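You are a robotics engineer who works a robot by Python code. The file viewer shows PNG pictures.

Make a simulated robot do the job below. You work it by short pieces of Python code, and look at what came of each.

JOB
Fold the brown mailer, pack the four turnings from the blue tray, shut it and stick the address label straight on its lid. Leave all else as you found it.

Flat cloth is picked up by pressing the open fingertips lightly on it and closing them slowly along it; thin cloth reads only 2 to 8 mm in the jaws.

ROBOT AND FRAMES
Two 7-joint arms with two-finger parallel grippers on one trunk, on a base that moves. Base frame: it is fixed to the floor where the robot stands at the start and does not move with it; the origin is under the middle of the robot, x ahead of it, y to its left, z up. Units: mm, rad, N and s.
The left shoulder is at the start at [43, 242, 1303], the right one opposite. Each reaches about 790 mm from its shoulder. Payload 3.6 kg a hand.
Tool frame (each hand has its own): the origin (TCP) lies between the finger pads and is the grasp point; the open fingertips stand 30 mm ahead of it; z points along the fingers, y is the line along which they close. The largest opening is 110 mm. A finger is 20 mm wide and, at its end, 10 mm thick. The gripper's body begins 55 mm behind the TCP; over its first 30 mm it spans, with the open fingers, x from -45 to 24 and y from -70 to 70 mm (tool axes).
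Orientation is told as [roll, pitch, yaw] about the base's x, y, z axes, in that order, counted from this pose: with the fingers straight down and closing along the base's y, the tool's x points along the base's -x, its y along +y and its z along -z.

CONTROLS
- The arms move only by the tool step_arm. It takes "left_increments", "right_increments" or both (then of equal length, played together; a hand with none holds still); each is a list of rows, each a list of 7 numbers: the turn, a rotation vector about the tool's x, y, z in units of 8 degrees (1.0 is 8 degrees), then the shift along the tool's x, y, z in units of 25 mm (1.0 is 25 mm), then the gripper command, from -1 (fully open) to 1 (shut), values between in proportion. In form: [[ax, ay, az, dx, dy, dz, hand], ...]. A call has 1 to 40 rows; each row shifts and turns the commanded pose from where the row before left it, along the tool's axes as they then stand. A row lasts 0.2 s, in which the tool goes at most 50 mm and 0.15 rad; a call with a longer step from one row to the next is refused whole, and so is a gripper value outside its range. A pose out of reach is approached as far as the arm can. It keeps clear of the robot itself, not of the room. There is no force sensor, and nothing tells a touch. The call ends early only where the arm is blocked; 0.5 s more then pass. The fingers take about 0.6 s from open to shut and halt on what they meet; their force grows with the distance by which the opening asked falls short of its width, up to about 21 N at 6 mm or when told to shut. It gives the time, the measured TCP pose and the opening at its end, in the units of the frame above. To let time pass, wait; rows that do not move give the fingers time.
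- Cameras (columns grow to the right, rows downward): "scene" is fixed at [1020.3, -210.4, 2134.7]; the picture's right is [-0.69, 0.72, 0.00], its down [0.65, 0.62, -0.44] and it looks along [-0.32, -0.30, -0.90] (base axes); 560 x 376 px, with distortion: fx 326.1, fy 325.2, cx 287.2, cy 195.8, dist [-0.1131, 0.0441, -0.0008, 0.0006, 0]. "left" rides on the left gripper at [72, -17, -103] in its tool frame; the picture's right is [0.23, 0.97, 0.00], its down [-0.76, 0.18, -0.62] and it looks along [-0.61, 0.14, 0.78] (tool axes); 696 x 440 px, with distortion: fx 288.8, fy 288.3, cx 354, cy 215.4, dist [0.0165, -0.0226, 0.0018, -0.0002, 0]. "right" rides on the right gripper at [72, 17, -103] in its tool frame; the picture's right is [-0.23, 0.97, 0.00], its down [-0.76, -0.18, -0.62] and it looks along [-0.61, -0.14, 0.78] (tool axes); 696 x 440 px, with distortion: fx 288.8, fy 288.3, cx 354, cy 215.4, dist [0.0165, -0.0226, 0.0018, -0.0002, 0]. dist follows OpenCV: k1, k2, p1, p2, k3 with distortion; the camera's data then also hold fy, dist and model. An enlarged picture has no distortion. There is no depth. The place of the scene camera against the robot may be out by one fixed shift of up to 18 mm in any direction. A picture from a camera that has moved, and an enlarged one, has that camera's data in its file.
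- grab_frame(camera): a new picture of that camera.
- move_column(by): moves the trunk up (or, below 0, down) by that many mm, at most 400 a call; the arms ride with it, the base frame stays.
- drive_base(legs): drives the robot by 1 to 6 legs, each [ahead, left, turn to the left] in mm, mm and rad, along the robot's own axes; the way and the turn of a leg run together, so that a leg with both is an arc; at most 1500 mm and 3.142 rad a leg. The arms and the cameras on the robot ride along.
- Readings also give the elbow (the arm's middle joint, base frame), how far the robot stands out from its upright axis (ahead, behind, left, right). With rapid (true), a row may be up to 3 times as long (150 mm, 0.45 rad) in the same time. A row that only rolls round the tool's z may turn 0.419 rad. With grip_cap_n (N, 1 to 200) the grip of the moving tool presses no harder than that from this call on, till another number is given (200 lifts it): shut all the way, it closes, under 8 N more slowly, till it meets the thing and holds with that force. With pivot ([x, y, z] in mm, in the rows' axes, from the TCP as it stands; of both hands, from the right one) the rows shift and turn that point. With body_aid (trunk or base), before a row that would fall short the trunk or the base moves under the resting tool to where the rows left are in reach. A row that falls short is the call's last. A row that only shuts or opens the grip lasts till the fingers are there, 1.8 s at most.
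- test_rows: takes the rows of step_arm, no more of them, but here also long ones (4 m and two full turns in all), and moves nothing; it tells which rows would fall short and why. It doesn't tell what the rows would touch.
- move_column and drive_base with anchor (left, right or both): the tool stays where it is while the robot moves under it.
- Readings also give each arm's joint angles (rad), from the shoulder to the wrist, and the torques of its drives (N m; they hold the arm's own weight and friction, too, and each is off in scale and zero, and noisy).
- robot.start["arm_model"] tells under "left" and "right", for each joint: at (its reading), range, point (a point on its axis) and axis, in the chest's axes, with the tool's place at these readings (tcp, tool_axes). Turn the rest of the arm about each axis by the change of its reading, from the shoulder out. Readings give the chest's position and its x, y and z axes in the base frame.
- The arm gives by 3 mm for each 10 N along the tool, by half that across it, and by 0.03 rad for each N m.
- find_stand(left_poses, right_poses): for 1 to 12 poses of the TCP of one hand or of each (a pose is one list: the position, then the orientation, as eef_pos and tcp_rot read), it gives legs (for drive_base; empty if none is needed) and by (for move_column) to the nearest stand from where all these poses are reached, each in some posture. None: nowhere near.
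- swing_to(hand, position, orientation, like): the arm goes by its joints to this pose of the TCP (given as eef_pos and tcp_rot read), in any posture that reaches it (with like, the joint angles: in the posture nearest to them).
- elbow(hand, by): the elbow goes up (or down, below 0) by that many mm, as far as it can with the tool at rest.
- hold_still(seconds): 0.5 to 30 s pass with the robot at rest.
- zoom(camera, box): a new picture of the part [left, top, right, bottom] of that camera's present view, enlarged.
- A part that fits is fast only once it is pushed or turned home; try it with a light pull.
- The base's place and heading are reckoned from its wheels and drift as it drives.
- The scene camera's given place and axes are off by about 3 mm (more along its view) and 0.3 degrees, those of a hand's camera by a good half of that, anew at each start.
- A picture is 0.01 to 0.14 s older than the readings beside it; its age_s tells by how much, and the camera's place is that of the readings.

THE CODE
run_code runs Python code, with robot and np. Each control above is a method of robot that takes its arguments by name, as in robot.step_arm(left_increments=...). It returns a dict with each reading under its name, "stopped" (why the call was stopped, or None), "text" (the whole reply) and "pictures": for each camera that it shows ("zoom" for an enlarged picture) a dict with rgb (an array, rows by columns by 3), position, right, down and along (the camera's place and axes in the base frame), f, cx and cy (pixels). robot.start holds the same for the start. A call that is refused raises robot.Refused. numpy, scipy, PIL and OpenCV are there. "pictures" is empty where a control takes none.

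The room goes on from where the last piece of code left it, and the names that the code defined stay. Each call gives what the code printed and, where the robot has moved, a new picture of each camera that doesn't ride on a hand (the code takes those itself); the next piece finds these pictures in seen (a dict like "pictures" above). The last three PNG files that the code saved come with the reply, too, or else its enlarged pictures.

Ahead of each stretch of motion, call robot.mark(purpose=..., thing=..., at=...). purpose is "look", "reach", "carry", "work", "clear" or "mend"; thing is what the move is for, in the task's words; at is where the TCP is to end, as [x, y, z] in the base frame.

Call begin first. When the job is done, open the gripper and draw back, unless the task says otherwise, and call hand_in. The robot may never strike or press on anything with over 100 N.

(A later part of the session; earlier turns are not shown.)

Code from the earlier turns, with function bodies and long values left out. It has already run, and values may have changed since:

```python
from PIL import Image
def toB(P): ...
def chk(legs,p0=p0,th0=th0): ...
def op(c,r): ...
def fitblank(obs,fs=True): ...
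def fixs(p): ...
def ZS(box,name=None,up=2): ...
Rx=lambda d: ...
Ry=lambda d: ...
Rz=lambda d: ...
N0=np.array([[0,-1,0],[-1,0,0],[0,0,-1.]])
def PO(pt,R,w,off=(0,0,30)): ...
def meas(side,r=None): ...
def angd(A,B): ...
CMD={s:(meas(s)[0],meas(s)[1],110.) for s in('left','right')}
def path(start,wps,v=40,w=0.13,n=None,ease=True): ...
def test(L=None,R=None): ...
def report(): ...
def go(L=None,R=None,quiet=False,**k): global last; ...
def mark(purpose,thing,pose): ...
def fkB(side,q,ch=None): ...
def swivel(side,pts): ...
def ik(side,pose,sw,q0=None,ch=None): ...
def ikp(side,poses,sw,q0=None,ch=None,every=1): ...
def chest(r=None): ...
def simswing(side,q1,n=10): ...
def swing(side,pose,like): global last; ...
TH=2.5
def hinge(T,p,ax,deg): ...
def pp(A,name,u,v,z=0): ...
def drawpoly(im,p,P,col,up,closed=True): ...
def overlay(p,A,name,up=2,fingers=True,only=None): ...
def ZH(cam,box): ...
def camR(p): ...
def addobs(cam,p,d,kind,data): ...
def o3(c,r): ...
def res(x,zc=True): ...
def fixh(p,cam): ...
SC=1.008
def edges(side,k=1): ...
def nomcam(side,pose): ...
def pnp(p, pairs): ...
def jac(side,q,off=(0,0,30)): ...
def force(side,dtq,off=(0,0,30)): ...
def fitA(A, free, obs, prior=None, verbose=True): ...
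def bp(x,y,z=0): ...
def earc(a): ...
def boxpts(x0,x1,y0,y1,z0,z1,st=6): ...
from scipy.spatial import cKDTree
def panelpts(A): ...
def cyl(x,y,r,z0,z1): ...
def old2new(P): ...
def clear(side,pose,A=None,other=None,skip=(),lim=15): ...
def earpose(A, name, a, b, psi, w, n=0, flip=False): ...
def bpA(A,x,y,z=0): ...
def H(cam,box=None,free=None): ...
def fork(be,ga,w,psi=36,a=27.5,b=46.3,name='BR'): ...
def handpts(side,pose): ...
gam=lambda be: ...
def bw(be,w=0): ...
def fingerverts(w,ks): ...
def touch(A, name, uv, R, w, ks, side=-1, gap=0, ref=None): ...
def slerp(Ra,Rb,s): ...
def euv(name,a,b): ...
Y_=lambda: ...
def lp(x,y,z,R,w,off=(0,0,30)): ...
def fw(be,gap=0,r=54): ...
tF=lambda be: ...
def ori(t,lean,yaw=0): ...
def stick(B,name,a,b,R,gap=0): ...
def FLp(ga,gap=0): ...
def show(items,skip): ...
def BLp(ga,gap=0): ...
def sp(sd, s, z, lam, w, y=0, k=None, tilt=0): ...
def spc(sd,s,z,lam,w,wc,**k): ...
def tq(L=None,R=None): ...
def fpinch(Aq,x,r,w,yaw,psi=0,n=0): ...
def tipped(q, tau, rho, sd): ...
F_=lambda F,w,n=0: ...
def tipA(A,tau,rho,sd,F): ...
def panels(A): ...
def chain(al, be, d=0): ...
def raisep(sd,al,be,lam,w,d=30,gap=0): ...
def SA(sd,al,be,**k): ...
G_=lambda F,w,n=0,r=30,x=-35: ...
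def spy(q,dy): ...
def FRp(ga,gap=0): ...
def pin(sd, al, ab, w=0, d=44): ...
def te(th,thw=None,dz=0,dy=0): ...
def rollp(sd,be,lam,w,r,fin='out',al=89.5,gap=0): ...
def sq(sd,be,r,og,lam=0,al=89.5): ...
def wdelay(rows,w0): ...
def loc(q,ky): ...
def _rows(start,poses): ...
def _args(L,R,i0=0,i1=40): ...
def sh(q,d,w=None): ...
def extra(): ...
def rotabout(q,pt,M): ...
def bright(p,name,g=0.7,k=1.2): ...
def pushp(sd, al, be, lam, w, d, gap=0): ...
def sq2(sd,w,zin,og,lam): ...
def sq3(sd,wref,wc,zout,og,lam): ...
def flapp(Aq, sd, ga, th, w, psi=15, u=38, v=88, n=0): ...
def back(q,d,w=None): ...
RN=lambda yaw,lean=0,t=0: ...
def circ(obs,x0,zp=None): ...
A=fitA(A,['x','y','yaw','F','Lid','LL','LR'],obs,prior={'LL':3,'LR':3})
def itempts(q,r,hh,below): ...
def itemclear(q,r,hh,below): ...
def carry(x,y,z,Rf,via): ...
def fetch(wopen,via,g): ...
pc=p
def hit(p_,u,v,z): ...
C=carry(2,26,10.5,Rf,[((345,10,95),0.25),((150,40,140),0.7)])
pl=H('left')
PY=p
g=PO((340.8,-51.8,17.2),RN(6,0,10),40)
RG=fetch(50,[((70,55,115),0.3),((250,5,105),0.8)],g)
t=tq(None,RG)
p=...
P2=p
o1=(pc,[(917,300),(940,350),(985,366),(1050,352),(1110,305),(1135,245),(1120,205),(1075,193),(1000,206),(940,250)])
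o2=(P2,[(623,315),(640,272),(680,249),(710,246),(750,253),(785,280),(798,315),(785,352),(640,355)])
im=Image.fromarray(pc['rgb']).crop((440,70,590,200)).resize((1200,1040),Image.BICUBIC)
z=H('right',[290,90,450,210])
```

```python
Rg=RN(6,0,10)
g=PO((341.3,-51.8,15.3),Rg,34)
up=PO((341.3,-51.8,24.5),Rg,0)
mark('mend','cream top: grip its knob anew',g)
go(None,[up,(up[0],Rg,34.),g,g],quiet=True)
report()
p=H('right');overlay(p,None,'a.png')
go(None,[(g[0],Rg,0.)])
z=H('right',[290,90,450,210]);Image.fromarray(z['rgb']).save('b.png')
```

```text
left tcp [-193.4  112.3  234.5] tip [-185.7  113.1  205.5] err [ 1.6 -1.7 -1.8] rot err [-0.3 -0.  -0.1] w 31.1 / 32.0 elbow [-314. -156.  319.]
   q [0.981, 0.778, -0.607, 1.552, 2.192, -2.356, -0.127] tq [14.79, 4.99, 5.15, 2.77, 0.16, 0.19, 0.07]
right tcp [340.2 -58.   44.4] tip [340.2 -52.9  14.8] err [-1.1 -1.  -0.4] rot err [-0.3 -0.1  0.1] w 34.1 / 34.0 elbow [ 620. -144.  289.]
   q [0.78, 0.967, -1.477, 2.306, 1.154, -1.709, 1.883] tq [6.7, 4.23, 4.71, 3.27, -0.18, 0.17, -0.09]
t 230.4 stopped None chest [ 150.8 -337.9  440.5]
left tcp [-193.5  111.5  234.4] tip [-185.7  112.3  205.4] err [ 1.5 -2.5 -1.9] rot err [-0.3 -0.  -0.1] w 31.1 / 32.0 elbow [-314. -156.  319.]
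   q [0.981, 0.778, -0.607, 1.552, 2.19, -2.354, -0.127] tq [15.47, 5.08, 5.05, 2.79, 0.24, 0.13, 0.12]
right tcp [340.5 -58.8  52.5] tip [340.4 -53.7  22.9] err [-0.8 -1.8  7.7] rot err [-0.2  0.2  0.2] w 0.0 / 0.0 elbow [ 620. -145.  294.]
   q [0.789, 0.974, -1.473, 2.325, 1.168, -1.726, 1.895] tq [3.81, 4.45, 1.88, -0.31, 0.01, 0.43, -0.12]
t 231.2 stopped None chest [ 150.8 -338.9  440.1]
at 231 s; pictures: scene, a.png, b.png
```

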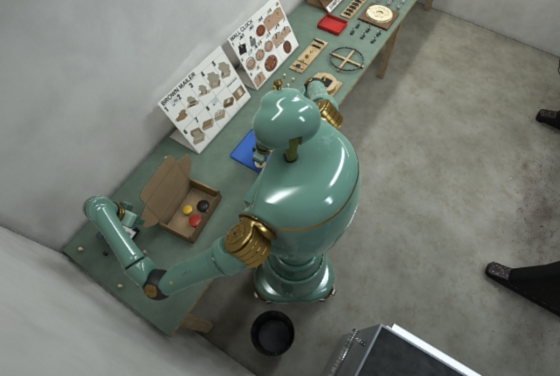

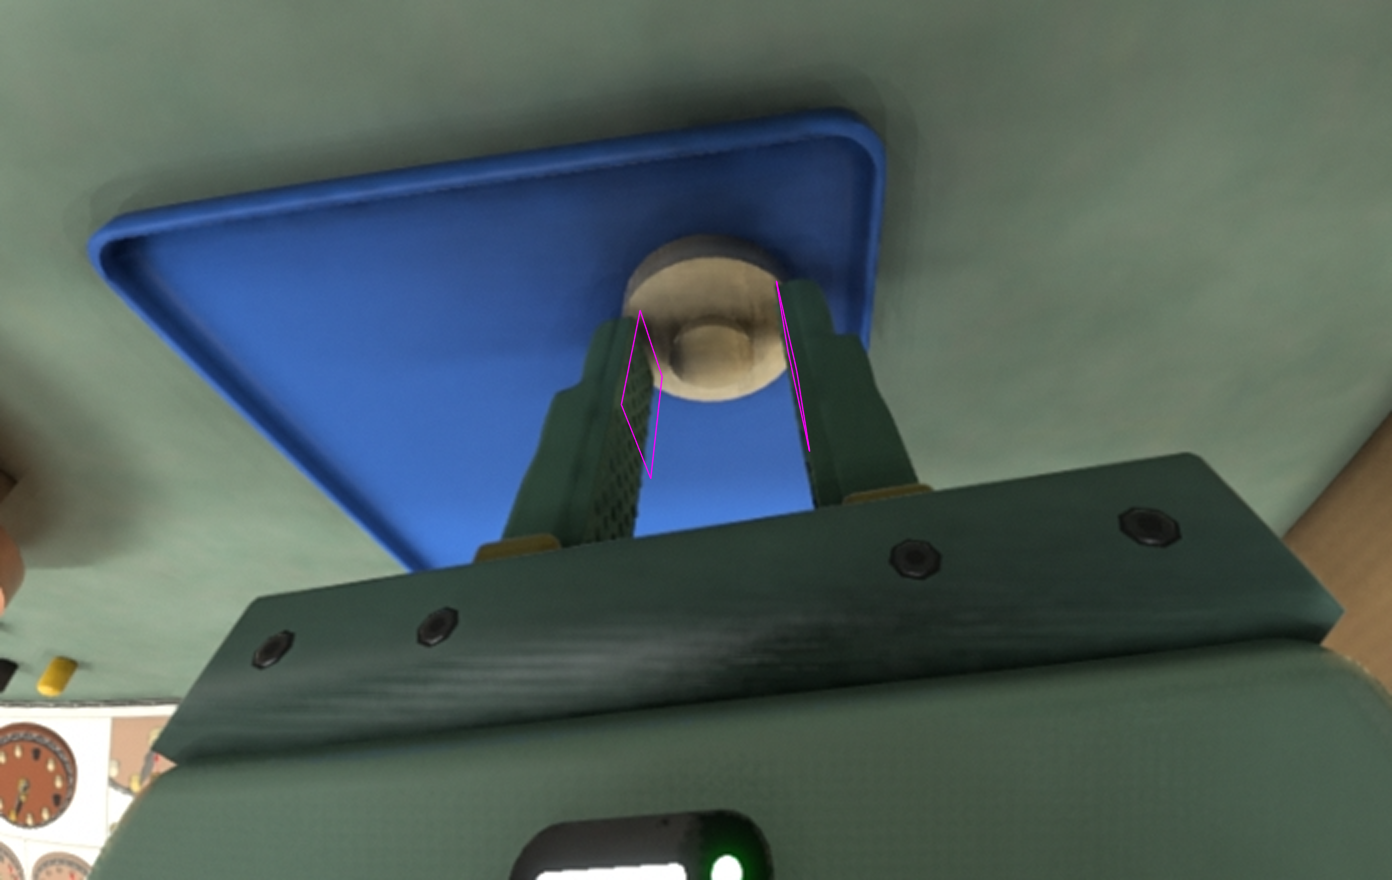

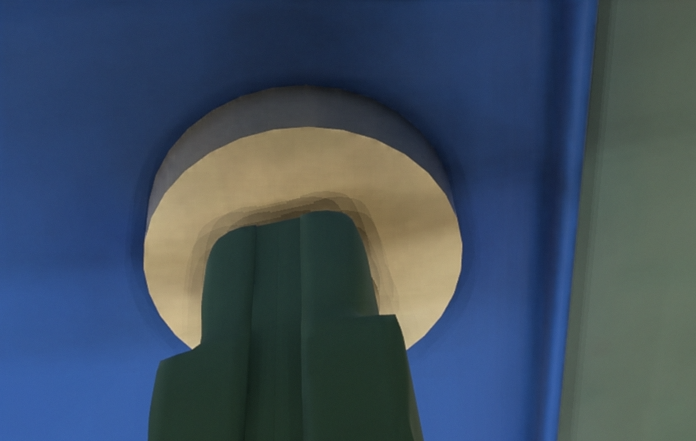

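```python
P3=p
print(circ([(P3,[(624,325),(640,285),(680,261),(712,257),(750,264),(778,283),(712,402),(670,391),(760,392)])],[340,-51,12,24],(12,0.3)))
yy=circ([(PY,[(640,348),(655,310),(712,289),(770,305),(790,345),(770,393),(712,413),(660,393)])],[-20,82,23,19],(23,0.3));print(yy)
kk=circ([(PY,[(295,150),(320,75),(400,42),(500,70),(570,150),(583,230),(545,290),(470,312),(380,285),(320,220)])],[30,33,25,27],(25,0.3));print(kk)
tolocal=lambda P:Y_().T@(np.array([P[0],P[1],0])-[A['x'],A['y'],0])
print(tolocal(yy[0]),tolocal(kk[0]))
hp=handpts('right',(np.zeros(3),np.eye(3),50.))
for k,P in hp.items():
    if k=='f+':
        for z0 in range(30,-60,-10):
            m=(P[:,2]<=z0)&(P[:,2]>z0-10)
            if m.any(): print(k,z0,P[m].min(0).round(1),P[m].max(0).round(1))
def cylpts(c,r,z0,z1): return np.array([[c[0]+r*np.cos(a),c[1]+r*np.sin(a),z] for a in np.linspace(0,2*np.pi,60) for z in np.arange(z0,z1+1,3)])
obs={'yel':cylpts(yy[0],19.5,17,27),'blk':cylpts(kk[0],27.5,8,36)}
obs.update({k:v for k,v in panelpts(A).items() if k in('IR','B','Lid','TR','LR')})
trees={k:cKDTree(v) for k,v in obs.items()}
res=[]
for x in range(52,76,3):
  for y in range(22,46,4):
    for yw in (-40,-30,-20,-10,0,15,30):
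        q=lp(x,y,5,Rz(yw)@Rx(10)@N0,51)
        P=np.vstack([v for k,v in handpts('right',q).items()]+[cylpts(bpA(A,x,y,0),23.5,0,12)])
        d={k:t.query(P,distance_upper_bound=20)[0].min() for k,t in trees.items()}
        res.append((min(d.values()),x,y,yw,{k:round(min(v,20),1) for k,v in d.items()}))
res.sort(key=lambda r:-r[0])
for r in res[:10]: print(r)
```

```text
(array([341.2, -48.6,  12. ,  23.7]), np.float64(0.9))
(array([-19.5,  79. ,  23. ,  18.3]), np.float64(0.8))
(array([24.5, 34.4, 25. , 24.3]), np.float64(1.2))
[ 1.54356484 20.96705529  0.        ] [ 39.83498733 -28.62051335   0.        ]
f+ 30 [-10.   25.   21.2] [10. 35. 30.]
f+ 20 [-10.   25.   12.4] [10.  35.  16.8]
f+ 10 [-10.   25.    2.8] [10. 40.  8.]
f+ 0 [-10.   25.   -7.8] [10.  40.  -2.5]
f+ -10 [-10.   25.  -18.2] [ 10.  40. -13.]
f+ -20 [-10.   25.  -28.8] [ 10.   40.  -23.5]
f+ -30 [-10.   25.  -39.2] [ 10.  40. -34.]
f+ -40 [-10.   25.  -49.8] [ 10.   40.  -44.5]
f+ -50 [-10.  25. -55.] [ 10.  40. -55.]
(np.float64(7.557091973492774), 64, 30, -30, {'yel': np.float64(7.6), 'blk': np.float64(12.5), 'B': np.float64(18.5), 'Lid': np.float64(11.0), 'TR': np.float64(13.5), 'IR': np.float64(10.2), 'LR': 20})
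(np.float64(7.4120799083075495), 61, 26, -40, {'yel': np.float64(9.1), 'blk': np.float64(7.7), 'B': np.float64(18.4), 'Lid': np.float64(7.4), 'TR': 20, 'IR': np.float64(16.2), 'LR': 20})
(np.float64(7.362906705788668), 67, 30, -30, {'yel': np.float64(9.9), 'blk': np.float64(13.7), 'B': np.float64(18.6), 'Lid': np.float64(10.9), 'TR': np.float64(10.6), 'IR': np.float64(7.4), 'LR': 20})
(np.float64(7.362906705788661), 67, 26, -30, {'yel': np.float64(7.7), 'blk': np.float64(10.2), 'B': 20, 'Lid': np.float64(14.9), 'TR': np.float64(10.6), 'IR': np.float64(7.4), 'LR': 20})
(np.float64(7.362523231637228), 64, 26, -40, {'yel': np.float64(11.0), 'blk': np.float64(8.9), 'B': np.float64(18.4), 'Lid': np.float64(7.4), 'TR': np.float64(17.8), 'IR': np.float64(13.2), 'LR': 20})
(np.float64(7.332110737187827), 70, 22, -40, {'yel': np.float64(13.4), 'blk': np.float64(8.0), 'B': 20, 'Lid': np.float64(11.2), 'TR': np.float64(11.8), 'IR': np.float64(7.3), 'LR': 20})
(np.float64(7.259123121302159), 70, 26, -40, {'yel': np.float64(15.5), 'blk': np.float64(11.5), 'B': np.float64(18.5), 'Lid': np.float64(7.3), 'TR': np.float64(11.8), 'IR': np.float64(7.3), 'LR': 20})
(np.float64(7.242293035586917), 67, 26, -40, {'yel': np.float64(13.2), 'blk': np.float64(10.2), 'B': np.float64(18.4), 'Lid': np.float64(7.2), 'TR': np.float64(14.8), 'IR': np.float64(10.3), 'LR': 20})
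(np.float64(7.1387894535113805), 64, 34, -30, {'yel': np.float64(10.2), 'blk': np.float64(16.2), 'B': np.float64(14.5), 'Lid': np.float64(7.1), 'TR': np.float64(13.6), 'IR': np.float64(10.2), 'LR': 20})
(np.float64(6.945058386942984), 67, 34, -30, {'yel': np.float64(12.2), 'blk': np.float64(17.3), 'B': np.float64(14.6), 'Lid': np.float64(6.9), 'TR': np.float64(10.6), 'IR': np.float64(7.4), 'LR': 20})
at 231 s; pictures: none, as the robot has not moved
```

```python
g=PO((341.8,-50.3,5.6),Rg,55)
up=PO((341.6,-51,24),Rg,0)
mark('mend','cream top: grip it by its rim',g)
go(None,[up,(up[0],Rg,55.),PO((341.8,-50.3,11),Rg,55),g],quiet=True)
report()
p=H('right');overlay(p,None,'a.png')
```

```text
left tcp [-193.4  112.4  234.5] tip [-185.7  113.2  205.5] err [ 1.6 -1.6 -1.8] rot err [-0.3 -0.  -0.1] w 31.1 / 32.0 elbow [-314. -156.  319.]
   q [0.981, 0.778, -0.607, 1.552, 2.192, -2.356, -0.127] tq [14.92, 4.73, 5.17, 2.73, 0.15, 0.21, 0.07]
right tcp [340.4 -54.3  35.4] tip [340.4 -49.2   5.8] err [-1.4  1.2  0.3] rot err [-0.3  0.1  0.2] w 54.4 / 55.0 elbow [ 618. -147.  288.]
   q [0.763, 0.958, -1.477, 2.272, 1.126, -1.682, 1.861] tq [6.67, 4.87, 4.71, 3.93, -0.22, -0.02, 0.02]
t 232.9 stopped None chest [ 150.7 -337.6  438.7]
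at 233 s; pictures: scene, a.png
```

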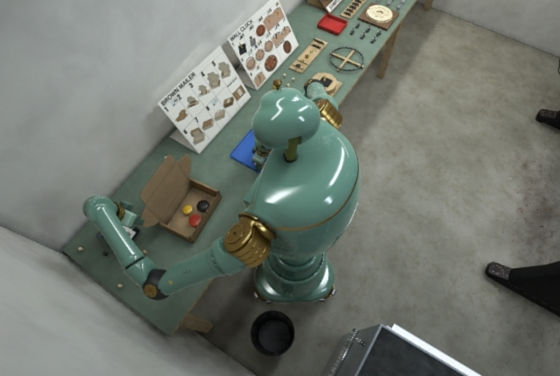

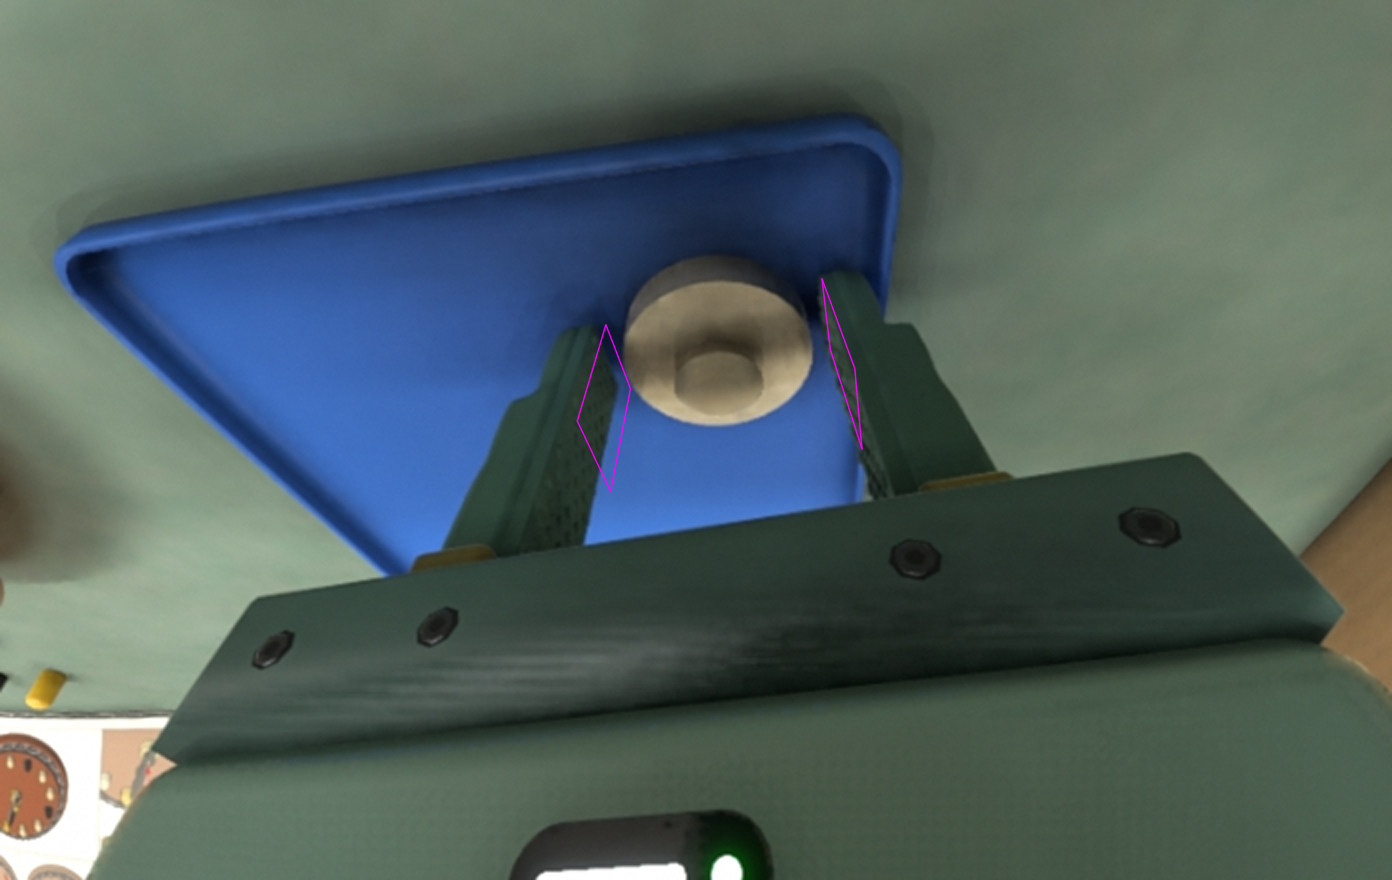

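```python
go(None,[(g[0],Rg,0.)])
if meas('right')[2]>40:
    Rf=Rz(-30)@Rx(10)@N0
    R0=CMD['right'][1];t0=CMD['right'][0]+R0[:,2]*30
    end=lp(64,30,6.4,Rf,0);e=end[0]+end[1][:,2]*30
    wps=[PO(t0+[1,0,30],R0,0),PO((290,5,85),slerp(R0,end[1],.3),0),PO((140,70,112),slerp(R0,end[1],.85),0),PO(e+[8,-4,88],end[1],0),PO(e+[0,0,36],end[1],0),end]
    C=path(CMD['right'],wps,v=38,w=0.14)
    for q in C: print(np.round(q[0]+q[1][:,2]*30),clear('right',(q[0],q[1],47),A,CMD['left'],skip=('floor','turn'),lim=10),itemclear(q,24,22,7))
    print(tq(None,C))
```

```text
left tcp [-193.3  112.4  234.5] tip [-185.6  113.2  205.5] err [ 1.7 -1.6 -1.8] rot err [-0.3 -0.  -0.1] w 31.1 / 32.0 elbow [-314. -156.  319.]
   q [0.981, 0.778, -0.607, 1.552, 2.192, -2.356, -0.127] tq [14.81, 5.05, 5.24, 2.7, 0.18, 0.18, 0.07]
right tcp [340.9 -54.4  35.8] tip [340.8 -49.3   6.2] err [-0.9  1.1  0.7] rot err [-0.3  0.1  0.2] w 46.4 / 0.0 elbow [ 618. -148.  284.]
   q [0.763, 0.962, -1.477, 2.274, 1.127, -1.681, 1.859] tq [7.38, 4.03, 4.81, 3.5, -0.18, 0.02, -0.05]
t 234.0 stopped None chest [ 150.7 -337.6  438.7]
[343. -50.  25.] [] []
[338. -44.  51.] [] []
[316. -19.  72.] [] []
[289.   5.  85.] [] []
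[262.  22.  94.] [] []
[232.  37. 102.] [] []
[198.  50. 108.] [] []
[165.  62. 111.] [] []
[131.  73. 112.] [] []
[ 91.  82. 108.] [] []
[57. 89. 99.] [] []
[45. 94. 81.] [] []
[41. 96. 41.] [] []
[41. 96. 17.] [] []
[41. 96.  6.] ['f+-table 8.3', 'f--table 8.3', 'body-Lid 10'] []
every row is in reach
at 234 s; pictures: scene
```

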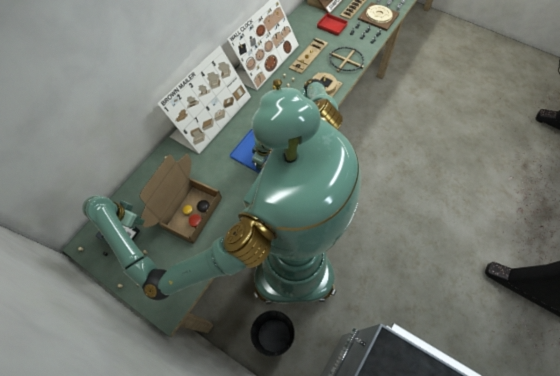

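```python
mark('carry','cream top into the mailer',C[-1])
go(None,C)
p=H('right');overlay(p,A,'a.png');PC=p
ZS([160,150,240,240],'b.png')
```

```text
left tcp [-193.9  112.3  235.6] tip [-186.9  118.3  207. ] err [ 1.1 -1.7 -0.7] rot err [-16.6 -10.2  94.3] w 31.1 / 32.0 elbow [-315. -154.  316.]
   q [0.983, 0.778, -0.607, 1.552, 2.192, -2.356, -0.126] tq [14.52, 4.91, 5.19, 2.64, 0.17, 0.21, 0.06]
right tcp [37.6 90.3 34.6] tip [34.7 96.9  5.5] err [-1.8 -0.4 -1.3] rot err [  4.  -11.2  95.7] w 46.4 / 0.0 elbow [288. -50. 279.]
   q [1.07, -0.171, -1.473, 0.995, 1.361, -1.735, 2.218] tq [13.65, -4.37, 5.3, 3.09, -0.19, 0.01, -0.03]
t 237.4 stopped None chest [ 150.6 -337.3  438.6]
at 237 s; pictures: scene, a.png, b.png
```

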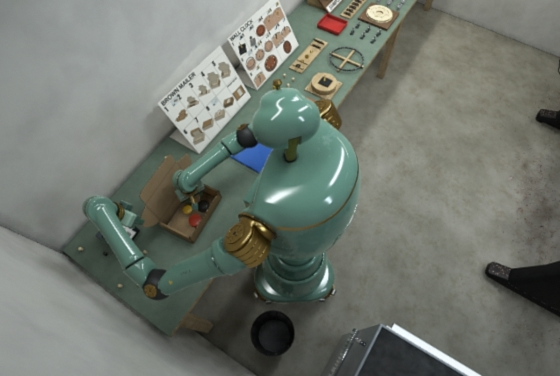

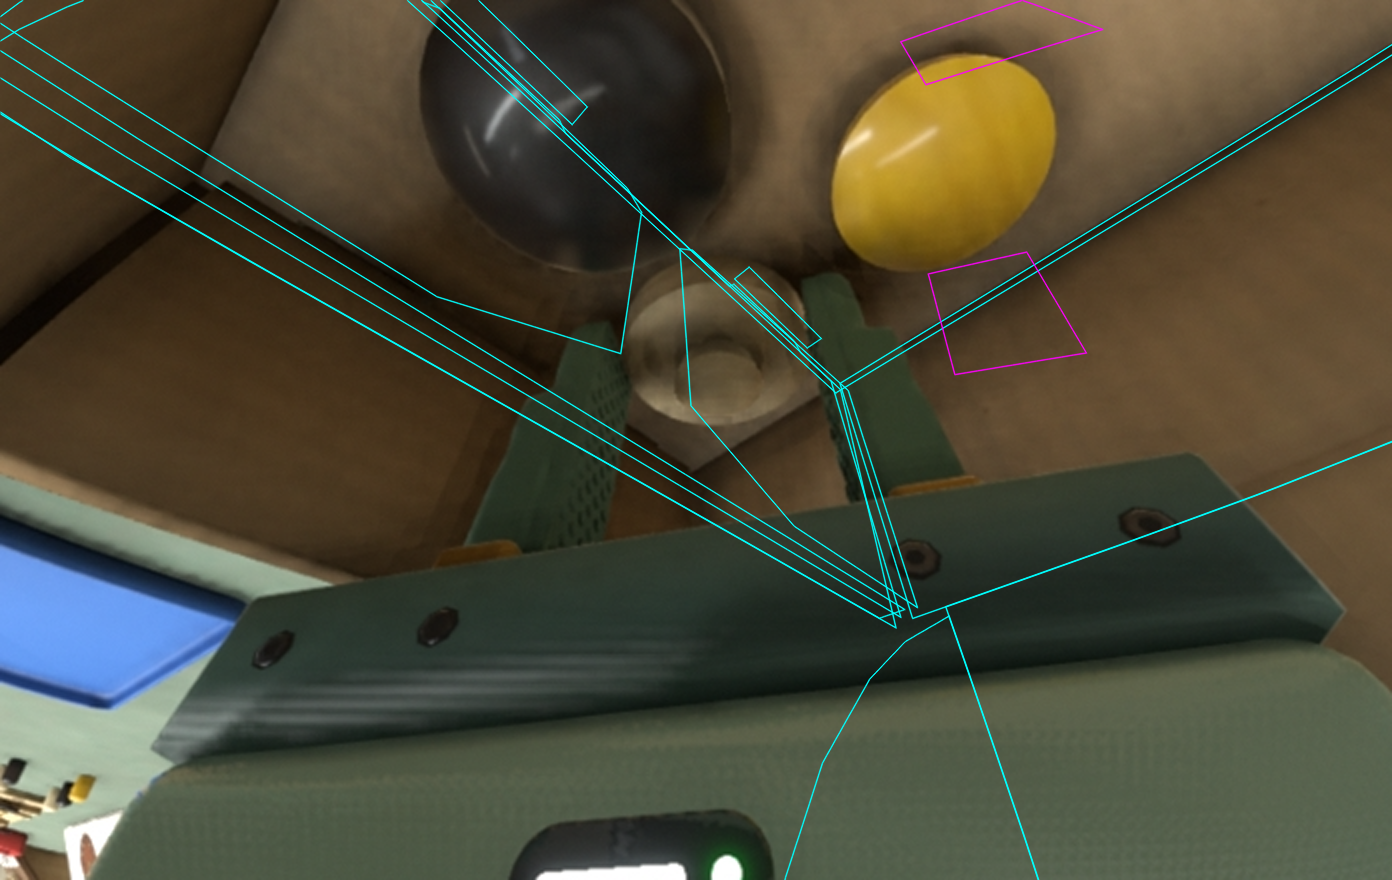

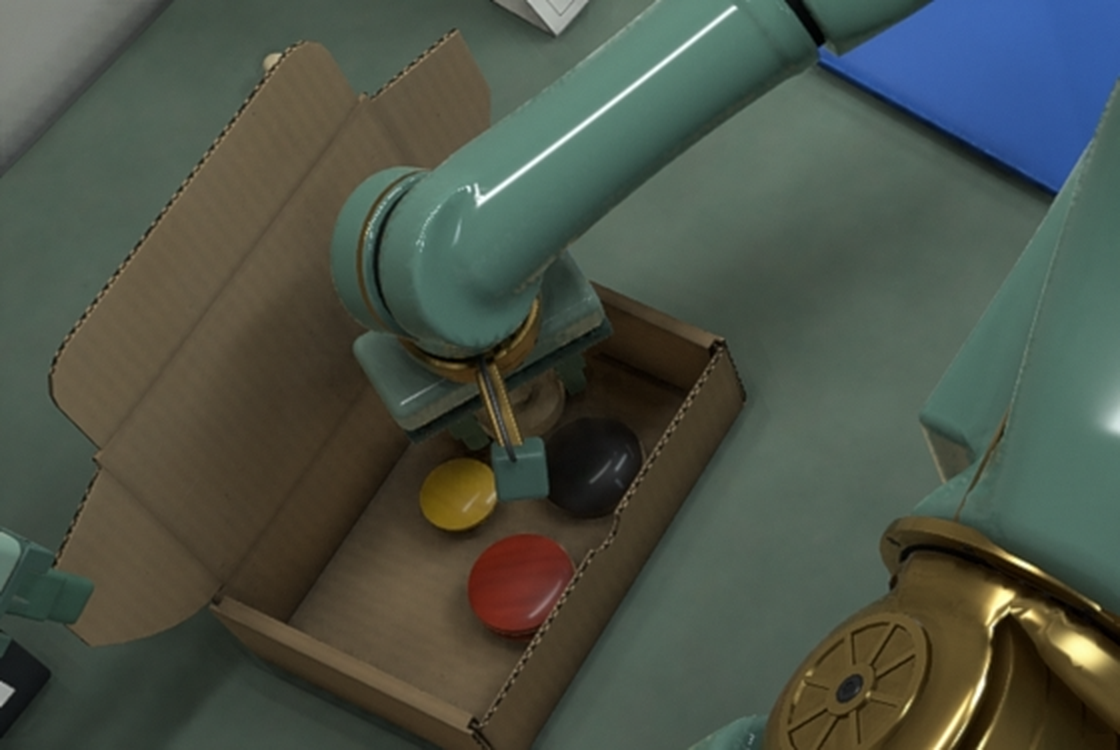

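```python
import types
def gl(code):
    import dis
    s={i.argval for i in dis.get_instructions(code) if i.opname=='LOAD_GLOBAL'}
    for c in code.co_consts:
        if isinstance(c,types.CodeType): s|=gl(c)
    return s
used={}
for n_,f_ in list(globals().items()):
    if isinstance(f_,types.FunctionType) and f_.__globals__ is globals():
        for g_ in gl(f_.__code__):
            if g_ in globals() and not callable(globals()[g_]) and not isinstance(globals()[g_],types.ModuleType): used.setdefault(g_,[]).append(n_)
for k_,v_ in used.items(): print(k_,v_[:8])
R0=np.diag([-1.,1,-1]);report()
```

```text
robot ['Z', 'G', 'tiles', 'ZS', 'test', 'go', 'mark', 'swing']
BO ['toB', 'fromB', 'fixs', 'drawpoly']
BX ['toB']
BY ['toB']
R0 ['rpy2R', 'R2rpy']
RB ['fromB', 'fixs', 'meas', 'fkB', 'swing', 'drawpoly', 'fitA', 'circ']
yawB ['P6']
AM ['fk', 'ik']
BY0 ['fitblank']
BX0 ['fitblank']
BO0 ['fitblank', 'fixs']
RB0 ['fixs']
last ['meas', 'report', 'go', 'chest', 'ik', 'simswing', 'force', 'extra']
CMD ['_args', 'report', 'go', 'swing', 'H', 'carry', 'fetch']
TH ['hinge', 'touch']
OB ['addobs']
CAL ['fixh']
SC ['fitA', '_panels0']
A ['bp', 'earc', 'loc', 'fork', 'Y_', 'lp', 'fw', 'FLp']
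c0 ['earc']
_PP ['panelpts', 'clear']
_th ['cyl', '_hp']
ENV ['clear']
N0 ['fw', 'ori', 'sp', 'fpinch', 'rollp', 'pushp', 'RN']
Rh ['show']
RY ['te']
TE ['te']
left tcp [-193.9  112.3  235.6] tip [-186.2  113.1  206.6] err [ 1.1 -1.7 -0.7] rot err [-0.3 -0.  -0.1] w 31.1 / 32.0 elbow [-315. -154.  316.]
   q [0.983, 0.778, -0.607, 1.552, 2.192, -2.356, -0.126] tq [14.52, 4.91, 5.19, 2.64, 0.17, 0.21, 0.06]
right tcp [37.6 90.3 34.6] tip [39.5 94.9  5. ] err [-1.8 -0.4 -1.3] rot err [-0.4  0.2  0.1] w 46.4 / 0.0 elbow [288. -50. 279.]
   q [1.07, -0.171, -1.473, 0.995, 1.361, -1.735, 2.218] tq [13.65, -4.37, 5.3, 3.09, -0.19, 0.01, -0.03]
t 237.4 stopped None chest [ 150.6 -337.3  438.6]
at 237 s; pictures: none, as the robot has not moved
```

```python
PC=H('right');overlay(PC,A,'a.png',fingers=False)
PL=H('left');overlay(PL,A,'c.png')
S=ZS([160,150,240,240]);overlay(S,A,'b.png',fingers=False)
pn=panels(A)
for k_ in('Lid','LR','Tuck','IR','F','B'): print(k_,np.round(pn[k_][1],1).tolist())
print(SC,TH)
```

```text
Lid [[-105.3, 145.2], [105.3, 145.2], [105.3, 290.3], [-105.3, 290.3]]
LR [[105.3, 147.2], [115.9, 149.2], [126.0, 154.2], [141.1, 167.3], [154.2, 185.5], [166.3, 209.2], [166.3, 261.6], [105.3, 283.2]]
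Tuck [[-99.8, 290.3], [99.8, 290.3], [99.8, 334.7], [93.7, 348.8], [79.6, 355.3], [-79.6, 355.3], [-93.7, 348.8], [-99.8, 334.7]]
IR [[193.2, -71.3], [262.6, -68.2], [262.6, -53.4], [265.6, -51.4], [265.6, -26.2], [262.6, -24.2], [262.6, 24.2], [265.6, 26.2], [265.6, 51.4], [262.6, 53.4], [262.6, 68.2], [193.2, 71.3]]
F [[-112.9, -74.4], [112.9, -74.4], [112.9, -145.5], [10.1, -145.5], [7.1, -138.1], [0.0, -135.1], [-7.1, -138.1], [-10.1, -145.5], [-112.9, -145.5]]
B [[-112.9, 74.4], [112.9, 74.4], [112.9, 145.2], [-112.9, 145.2]]
1.008 2.5
at 237 s; pictures: a.png, c.png, b.png
```

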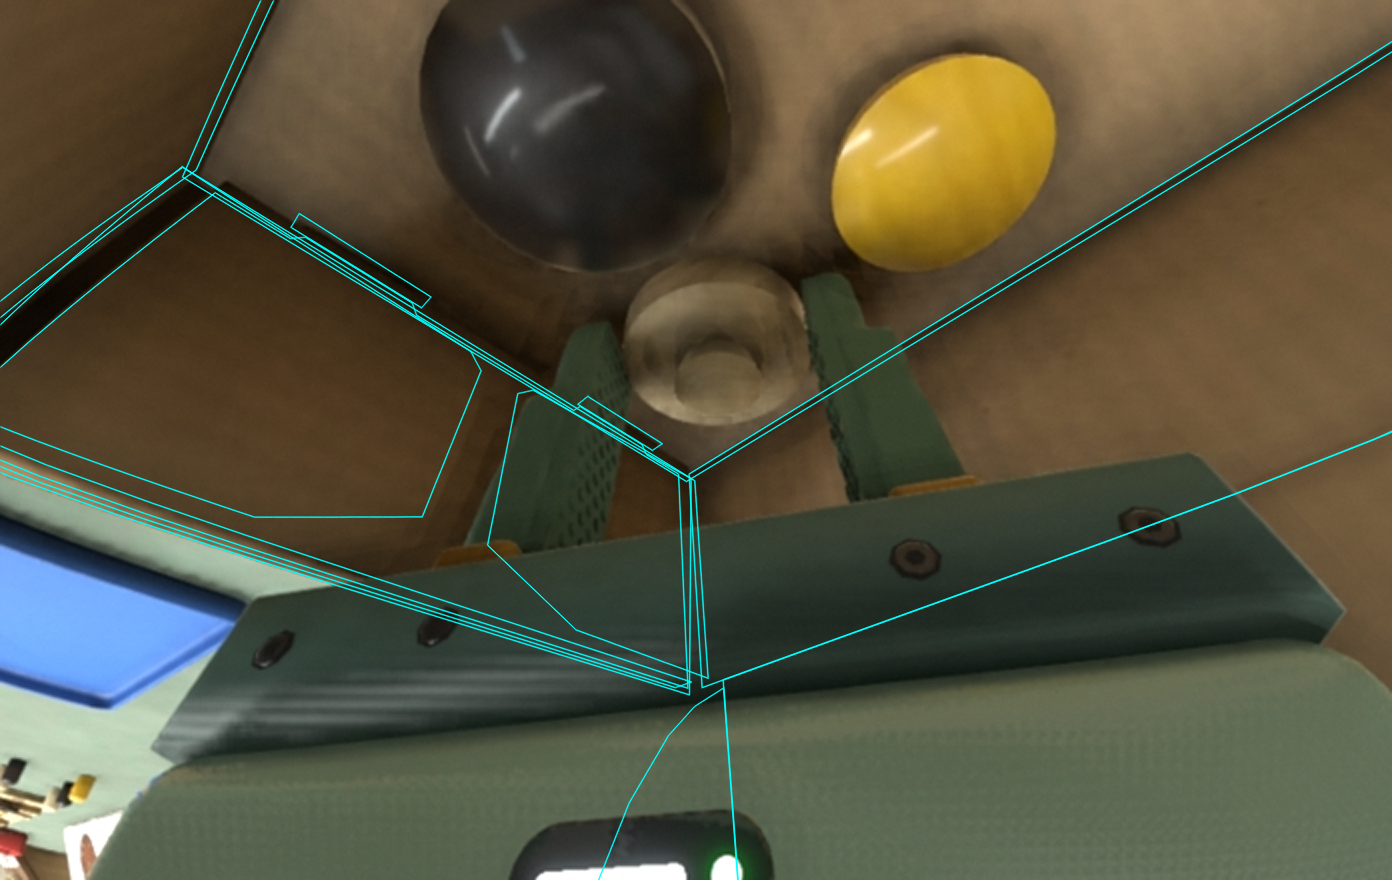

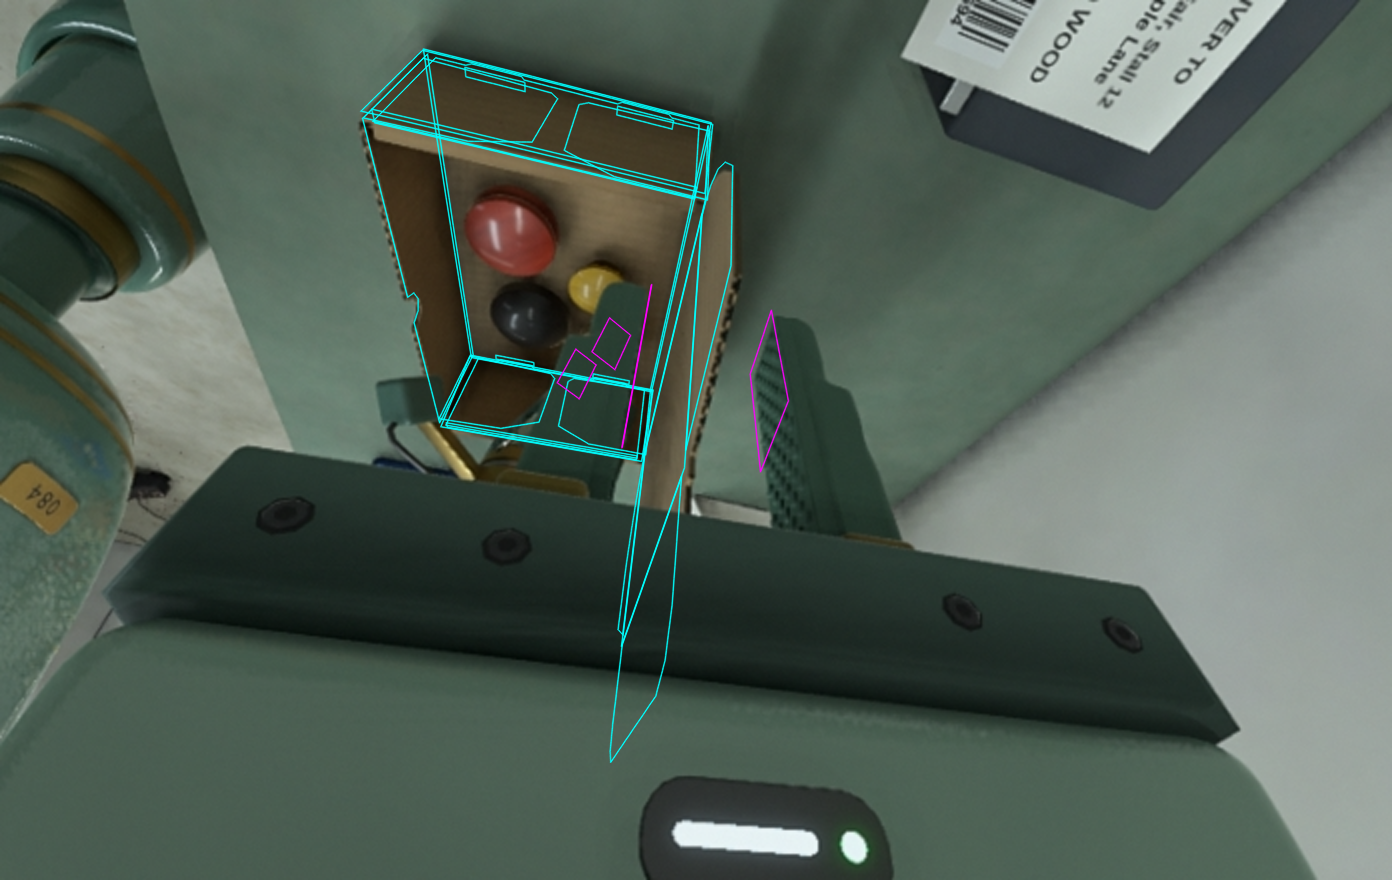

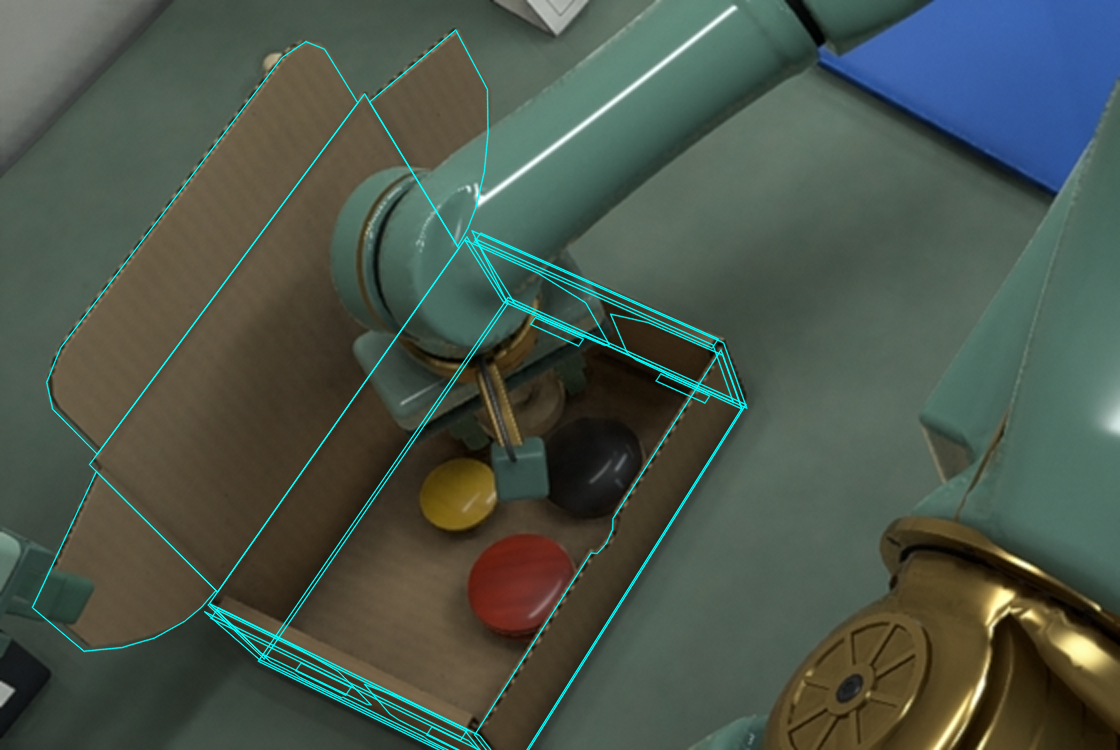

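```python
th0=180-A['B']-A['Lid'];print(th0)
FP=dict(psi=6,u=46,v=82)
def flapseq(Aq,sd,gaf=94,thf=46,w=0,FP=FP):
    t0_=180-Aq['B']-Aq['Lid']
    s1=[flapp(Aq,sd,ga,t0_,w,**FP) for ga in np.linspace(0,gaf,13)[1:]]
    s2=[flapp(Aq,sd,gaf,th,w,**FP) for th in np.linspace(t0_,thf,8)[1:]]
    return s1,s2
gL=flapp(A,-1,0,th0,30,**FP)[0];gR=flapp(A,1,0,th0,30,**FP)[0]
preR=back(gR,56)
q0=CMD['right'];o_=(q0[0],q0[1],52.);tp=q0[0]+q0[1][:,2]*30
wp=[PO(tp+[0,-1,45],q0[1],52),PO(tp+[8,-8,100],slerp(q0[1],preR[1],0.05),50),PO(tp+[70,-12,175],slerp(q0[1],preR[1],0.45),40),PO(preR[0]+preR[1][:,2]*30+[4,-22,10],slerp(q0[1],preR[1],0.9),32),preR]
RP=[o_]+path(o_,wp,v=40,w=0.14)
for q in RP: print(np.round(q[0]+q[1][:,2]*30),round(q[2]),clear('right',q,A,CMD['left'],skip=('floor','turn'),lim=12))
l1,l2=flapseq(A,-1);r1,r2=flapseq(A,1)
for (a,Ba),(b,Bb) in list(zip(l1+l2,r1+r2))[6:]:
    Bq={**Ba,'LR':Bb['LR']}
    print(round(Bq['LL']),round(180-Bq['B']-Bq['Lid']),clear('left',(a[0],a[1],3),Bq,b,skip=('f+:LL','f-:LL','turn'),lim=10),clear('right',(b[0],b[1],3),Bq,None,skip=('f+:LR','f-:LR','turn'),lim=10))
print('L',tq(path(CMD['left'],[gL])+[a for a,_ in l1+l2],None))
Rall=path(CMD['right'],wp,v=120,w=0.4,n=None) if False else None
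kw={'right_increments':_rows(CMD['right'],RP[::2]+[preR,gR]+[b for b,_ in r1+r2])}
print('R',len(kw['right_increments']),robot.test_rows(**kw)['text'][:300])
```

```text
91.71742405631117
[41. 96.  6.] 52 ['f+-table 8.3', 'f--table 8.3', 'f--BR 9', 'f--TR 12', 'f--IR 8', 'body-Lid 10']
[41. 95. 26.] 52 ['f--BR 9', 'f--TR 10', 'f--IR 8', 'body-Lid 11']
[42. 93. 65.] 52 ['f--TR 11', 'f--IR 10']
[ 48.  88. 103.] 50 []
[ 56.  87. 123.] 49 []
[ 67.  86. 138.] 47 []
[ 79.  85. 151.] 45 []
[ 91.  85. 162.] 44 []
[101.  84. 171.] 42 []
[109.  84. 179.] 41 []
[114.  84. 186.] 39 []
[118.  87. 193.] 38 []
[122.  93. 200.] 37 []
[126. 101. 206.] 36 []
[128. 110. 211.] 35 []
[130. 121. 215.] 34 []
[131. 132. 216.] 32 []
[131. 143. 215.] 31 []
[129. 154. 209.] 30 []
[128. 158. 207.] 30 []
55 92 [] []
63 92 [] []
70 92 ['body-Tuck 9'] ['body-Tuck 9']
78 92 ['body-Tuck 9'] ['body-Tuck 9']
86 92 ['body-Tuck 8'] ['body-Tuck 8']
94 92 ['body-Tuck 6'] ['body-Tuck 6']
94 85 ['body-Tuck 6'] ['body-Tuck 6']
94 79 ['body-Tuck 6'] ['body-Tuck 6']
94 72 ['body-Tuck 6'] ['body-Tuck 6']
94 66 ['body-Tuck 6'] ['body-Tuck 6']
94 59 ['body-Tuck 6'] ['body-Tuck 6']
94 53 ['body-Tuck 6'] ['body-Tuck 6']
94 46 ['body-Tuck 6'] ['body-Tuck 6']
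L every row is in reach
R 31 every row is in reach
at 237 s; pictures: scene
```

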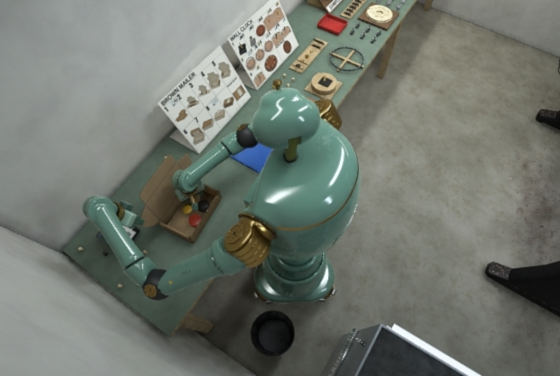

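```python
t=tq(None,RP);print(t)
if t.startswith('every'):
    mark('reach','right side flap of the lid',preR)
    go(None,RP)
    PR=H('right');overlay(PR,A,'a.png')
    PL=H('left');overlay(PL,A,'c.png')
    S=ZS([160,150,240,240]);overlay(S,A,'b.png',fingers=False)
```

```text
every row is in reach
left tcp [-193.8  112.3  235.5] tip [-186.1  113.1  206.5] err [ 1.2 -1.7 -0.8] rot err [-0.3 -0.  -0.1] w 31.1 / 32.0 elbow [-315. -154.  316.]
   q [0.983, 0.78, -0.609, 1.553, 2.194, -2.356, -0.126] tq [14.91, 4.83, 5.25, 2.71, 0.21, 0.18, 0.06]
right tcp [130.1 160.2 234.1] tip [127.  158.6 204.3] err [-0.6  0.8 -2.4] rot err [-0.6  0.1  0.2] w 30.1 / 30.0 elbow [362.  -3. 336.]
   q [1.243, 0.063, -0.929, 1.206, 1.972, -2.417, 0.237] tq [16.21, -1.02, 5.25, 3.41, 0.0, 0.22, 0.0]
t 242.2 stopped None chest [ 150.7 -337.3  438.2]
at 242 s; pictures: scene, a.png, c.png, b.png
```

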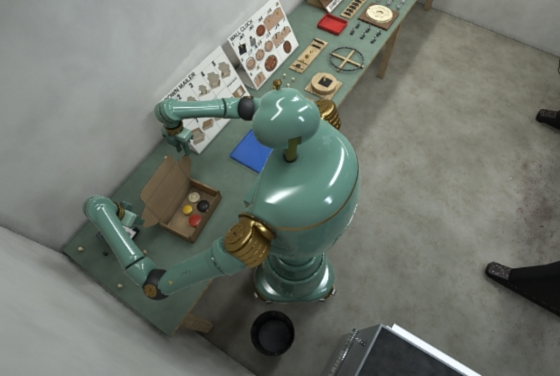

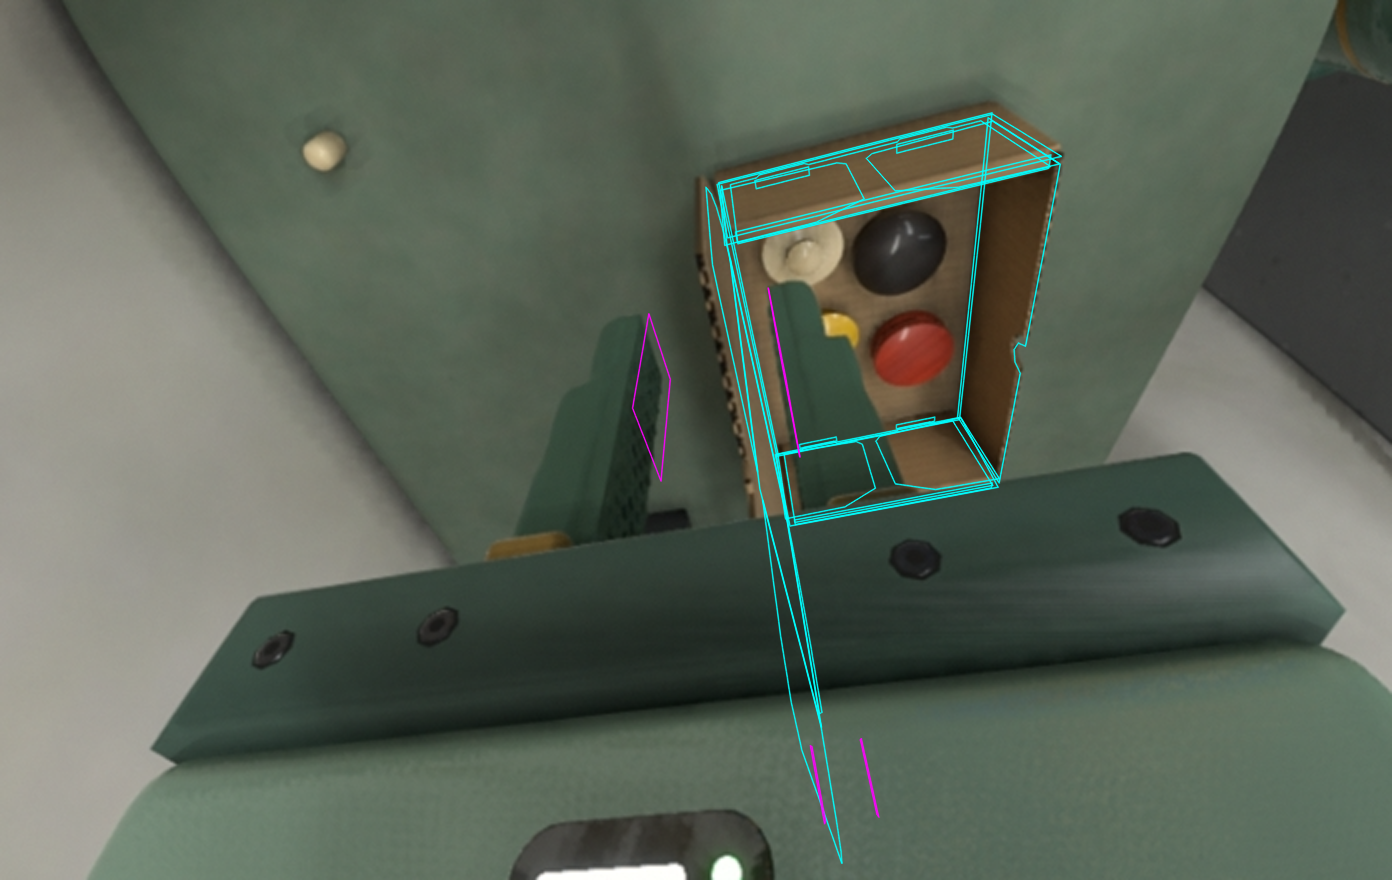

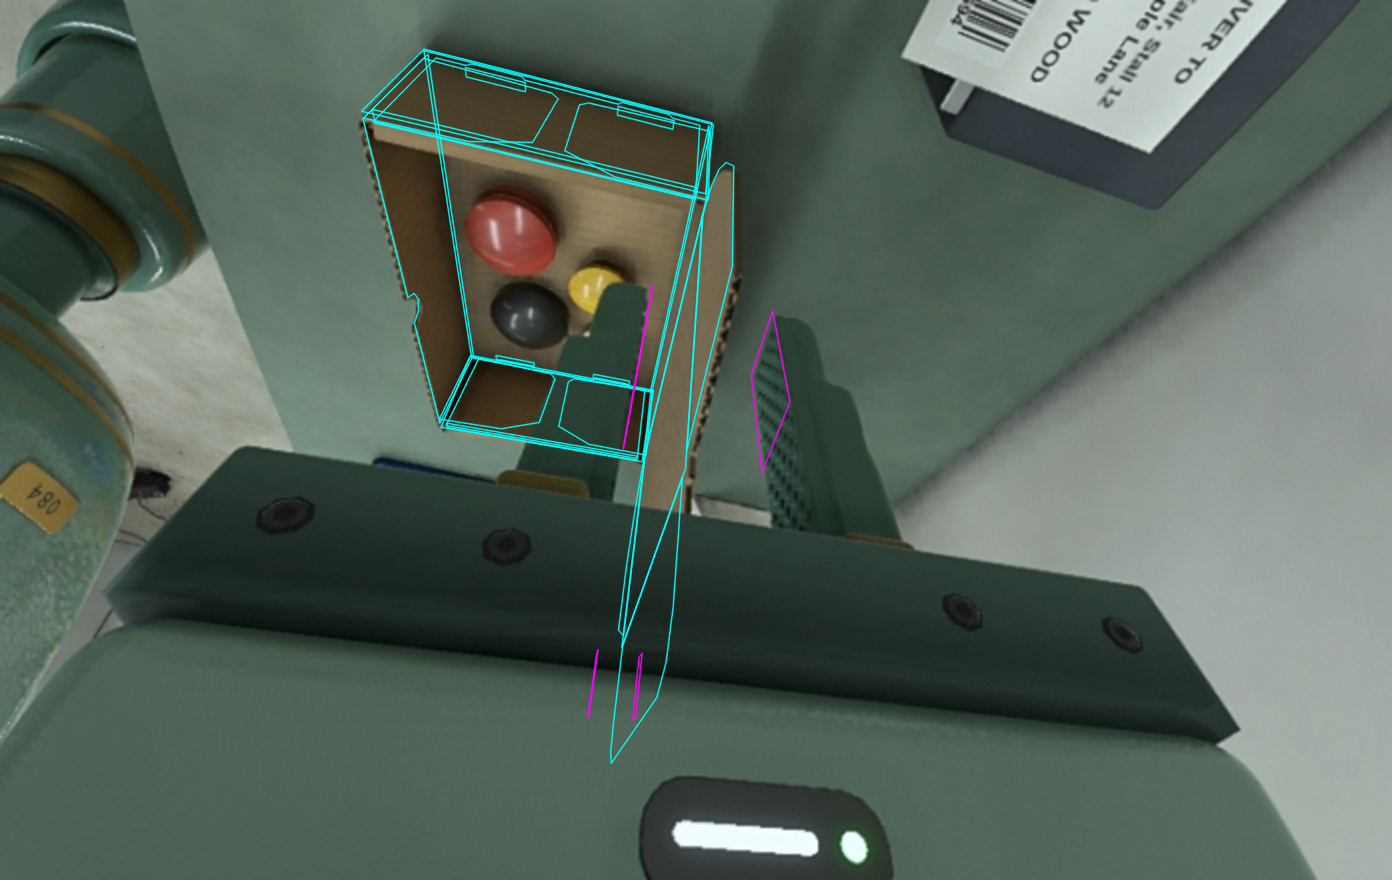

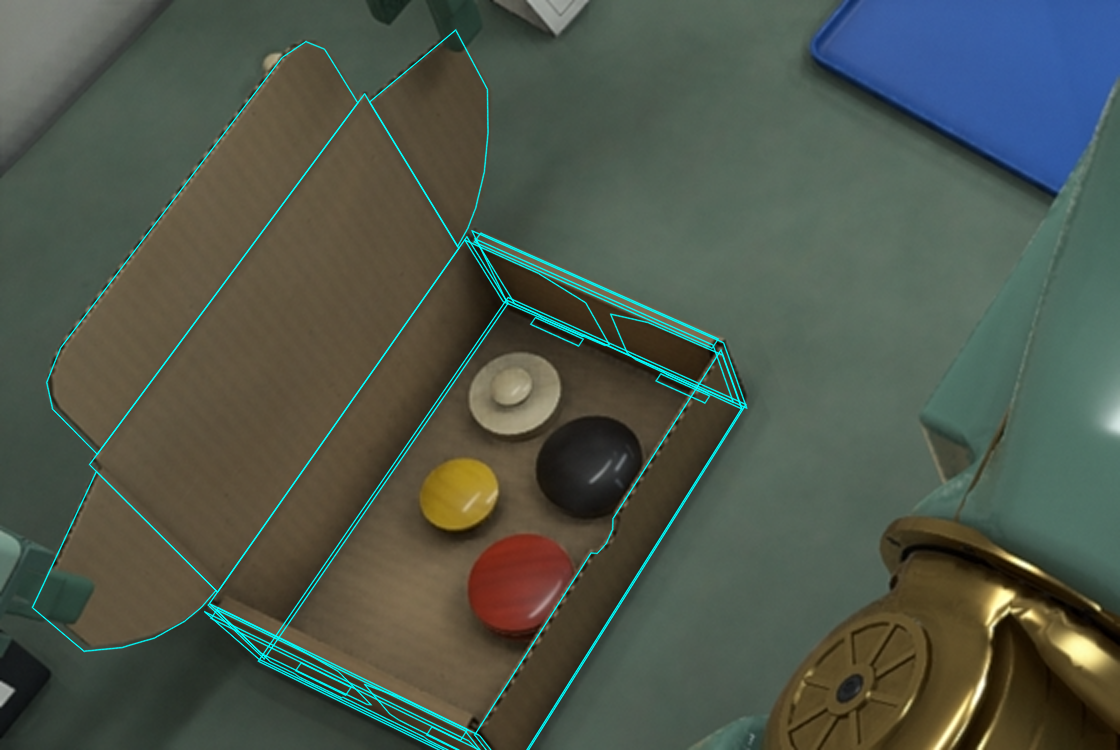

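```python
ZR=H('right',[320,40,560,270]);overlay(ZR,None,'a.png',fingers=False)
ZL=H('left',[160,15,400,265]);overlay(ZL,None,'b.png',fingers=False)
print(ZR['rgb'].shape,ZL['rgb'].shape)
```

```text
(441, 696, 3) (441, 696, 3)
at 242 s; pictures: a.png, b.png
```

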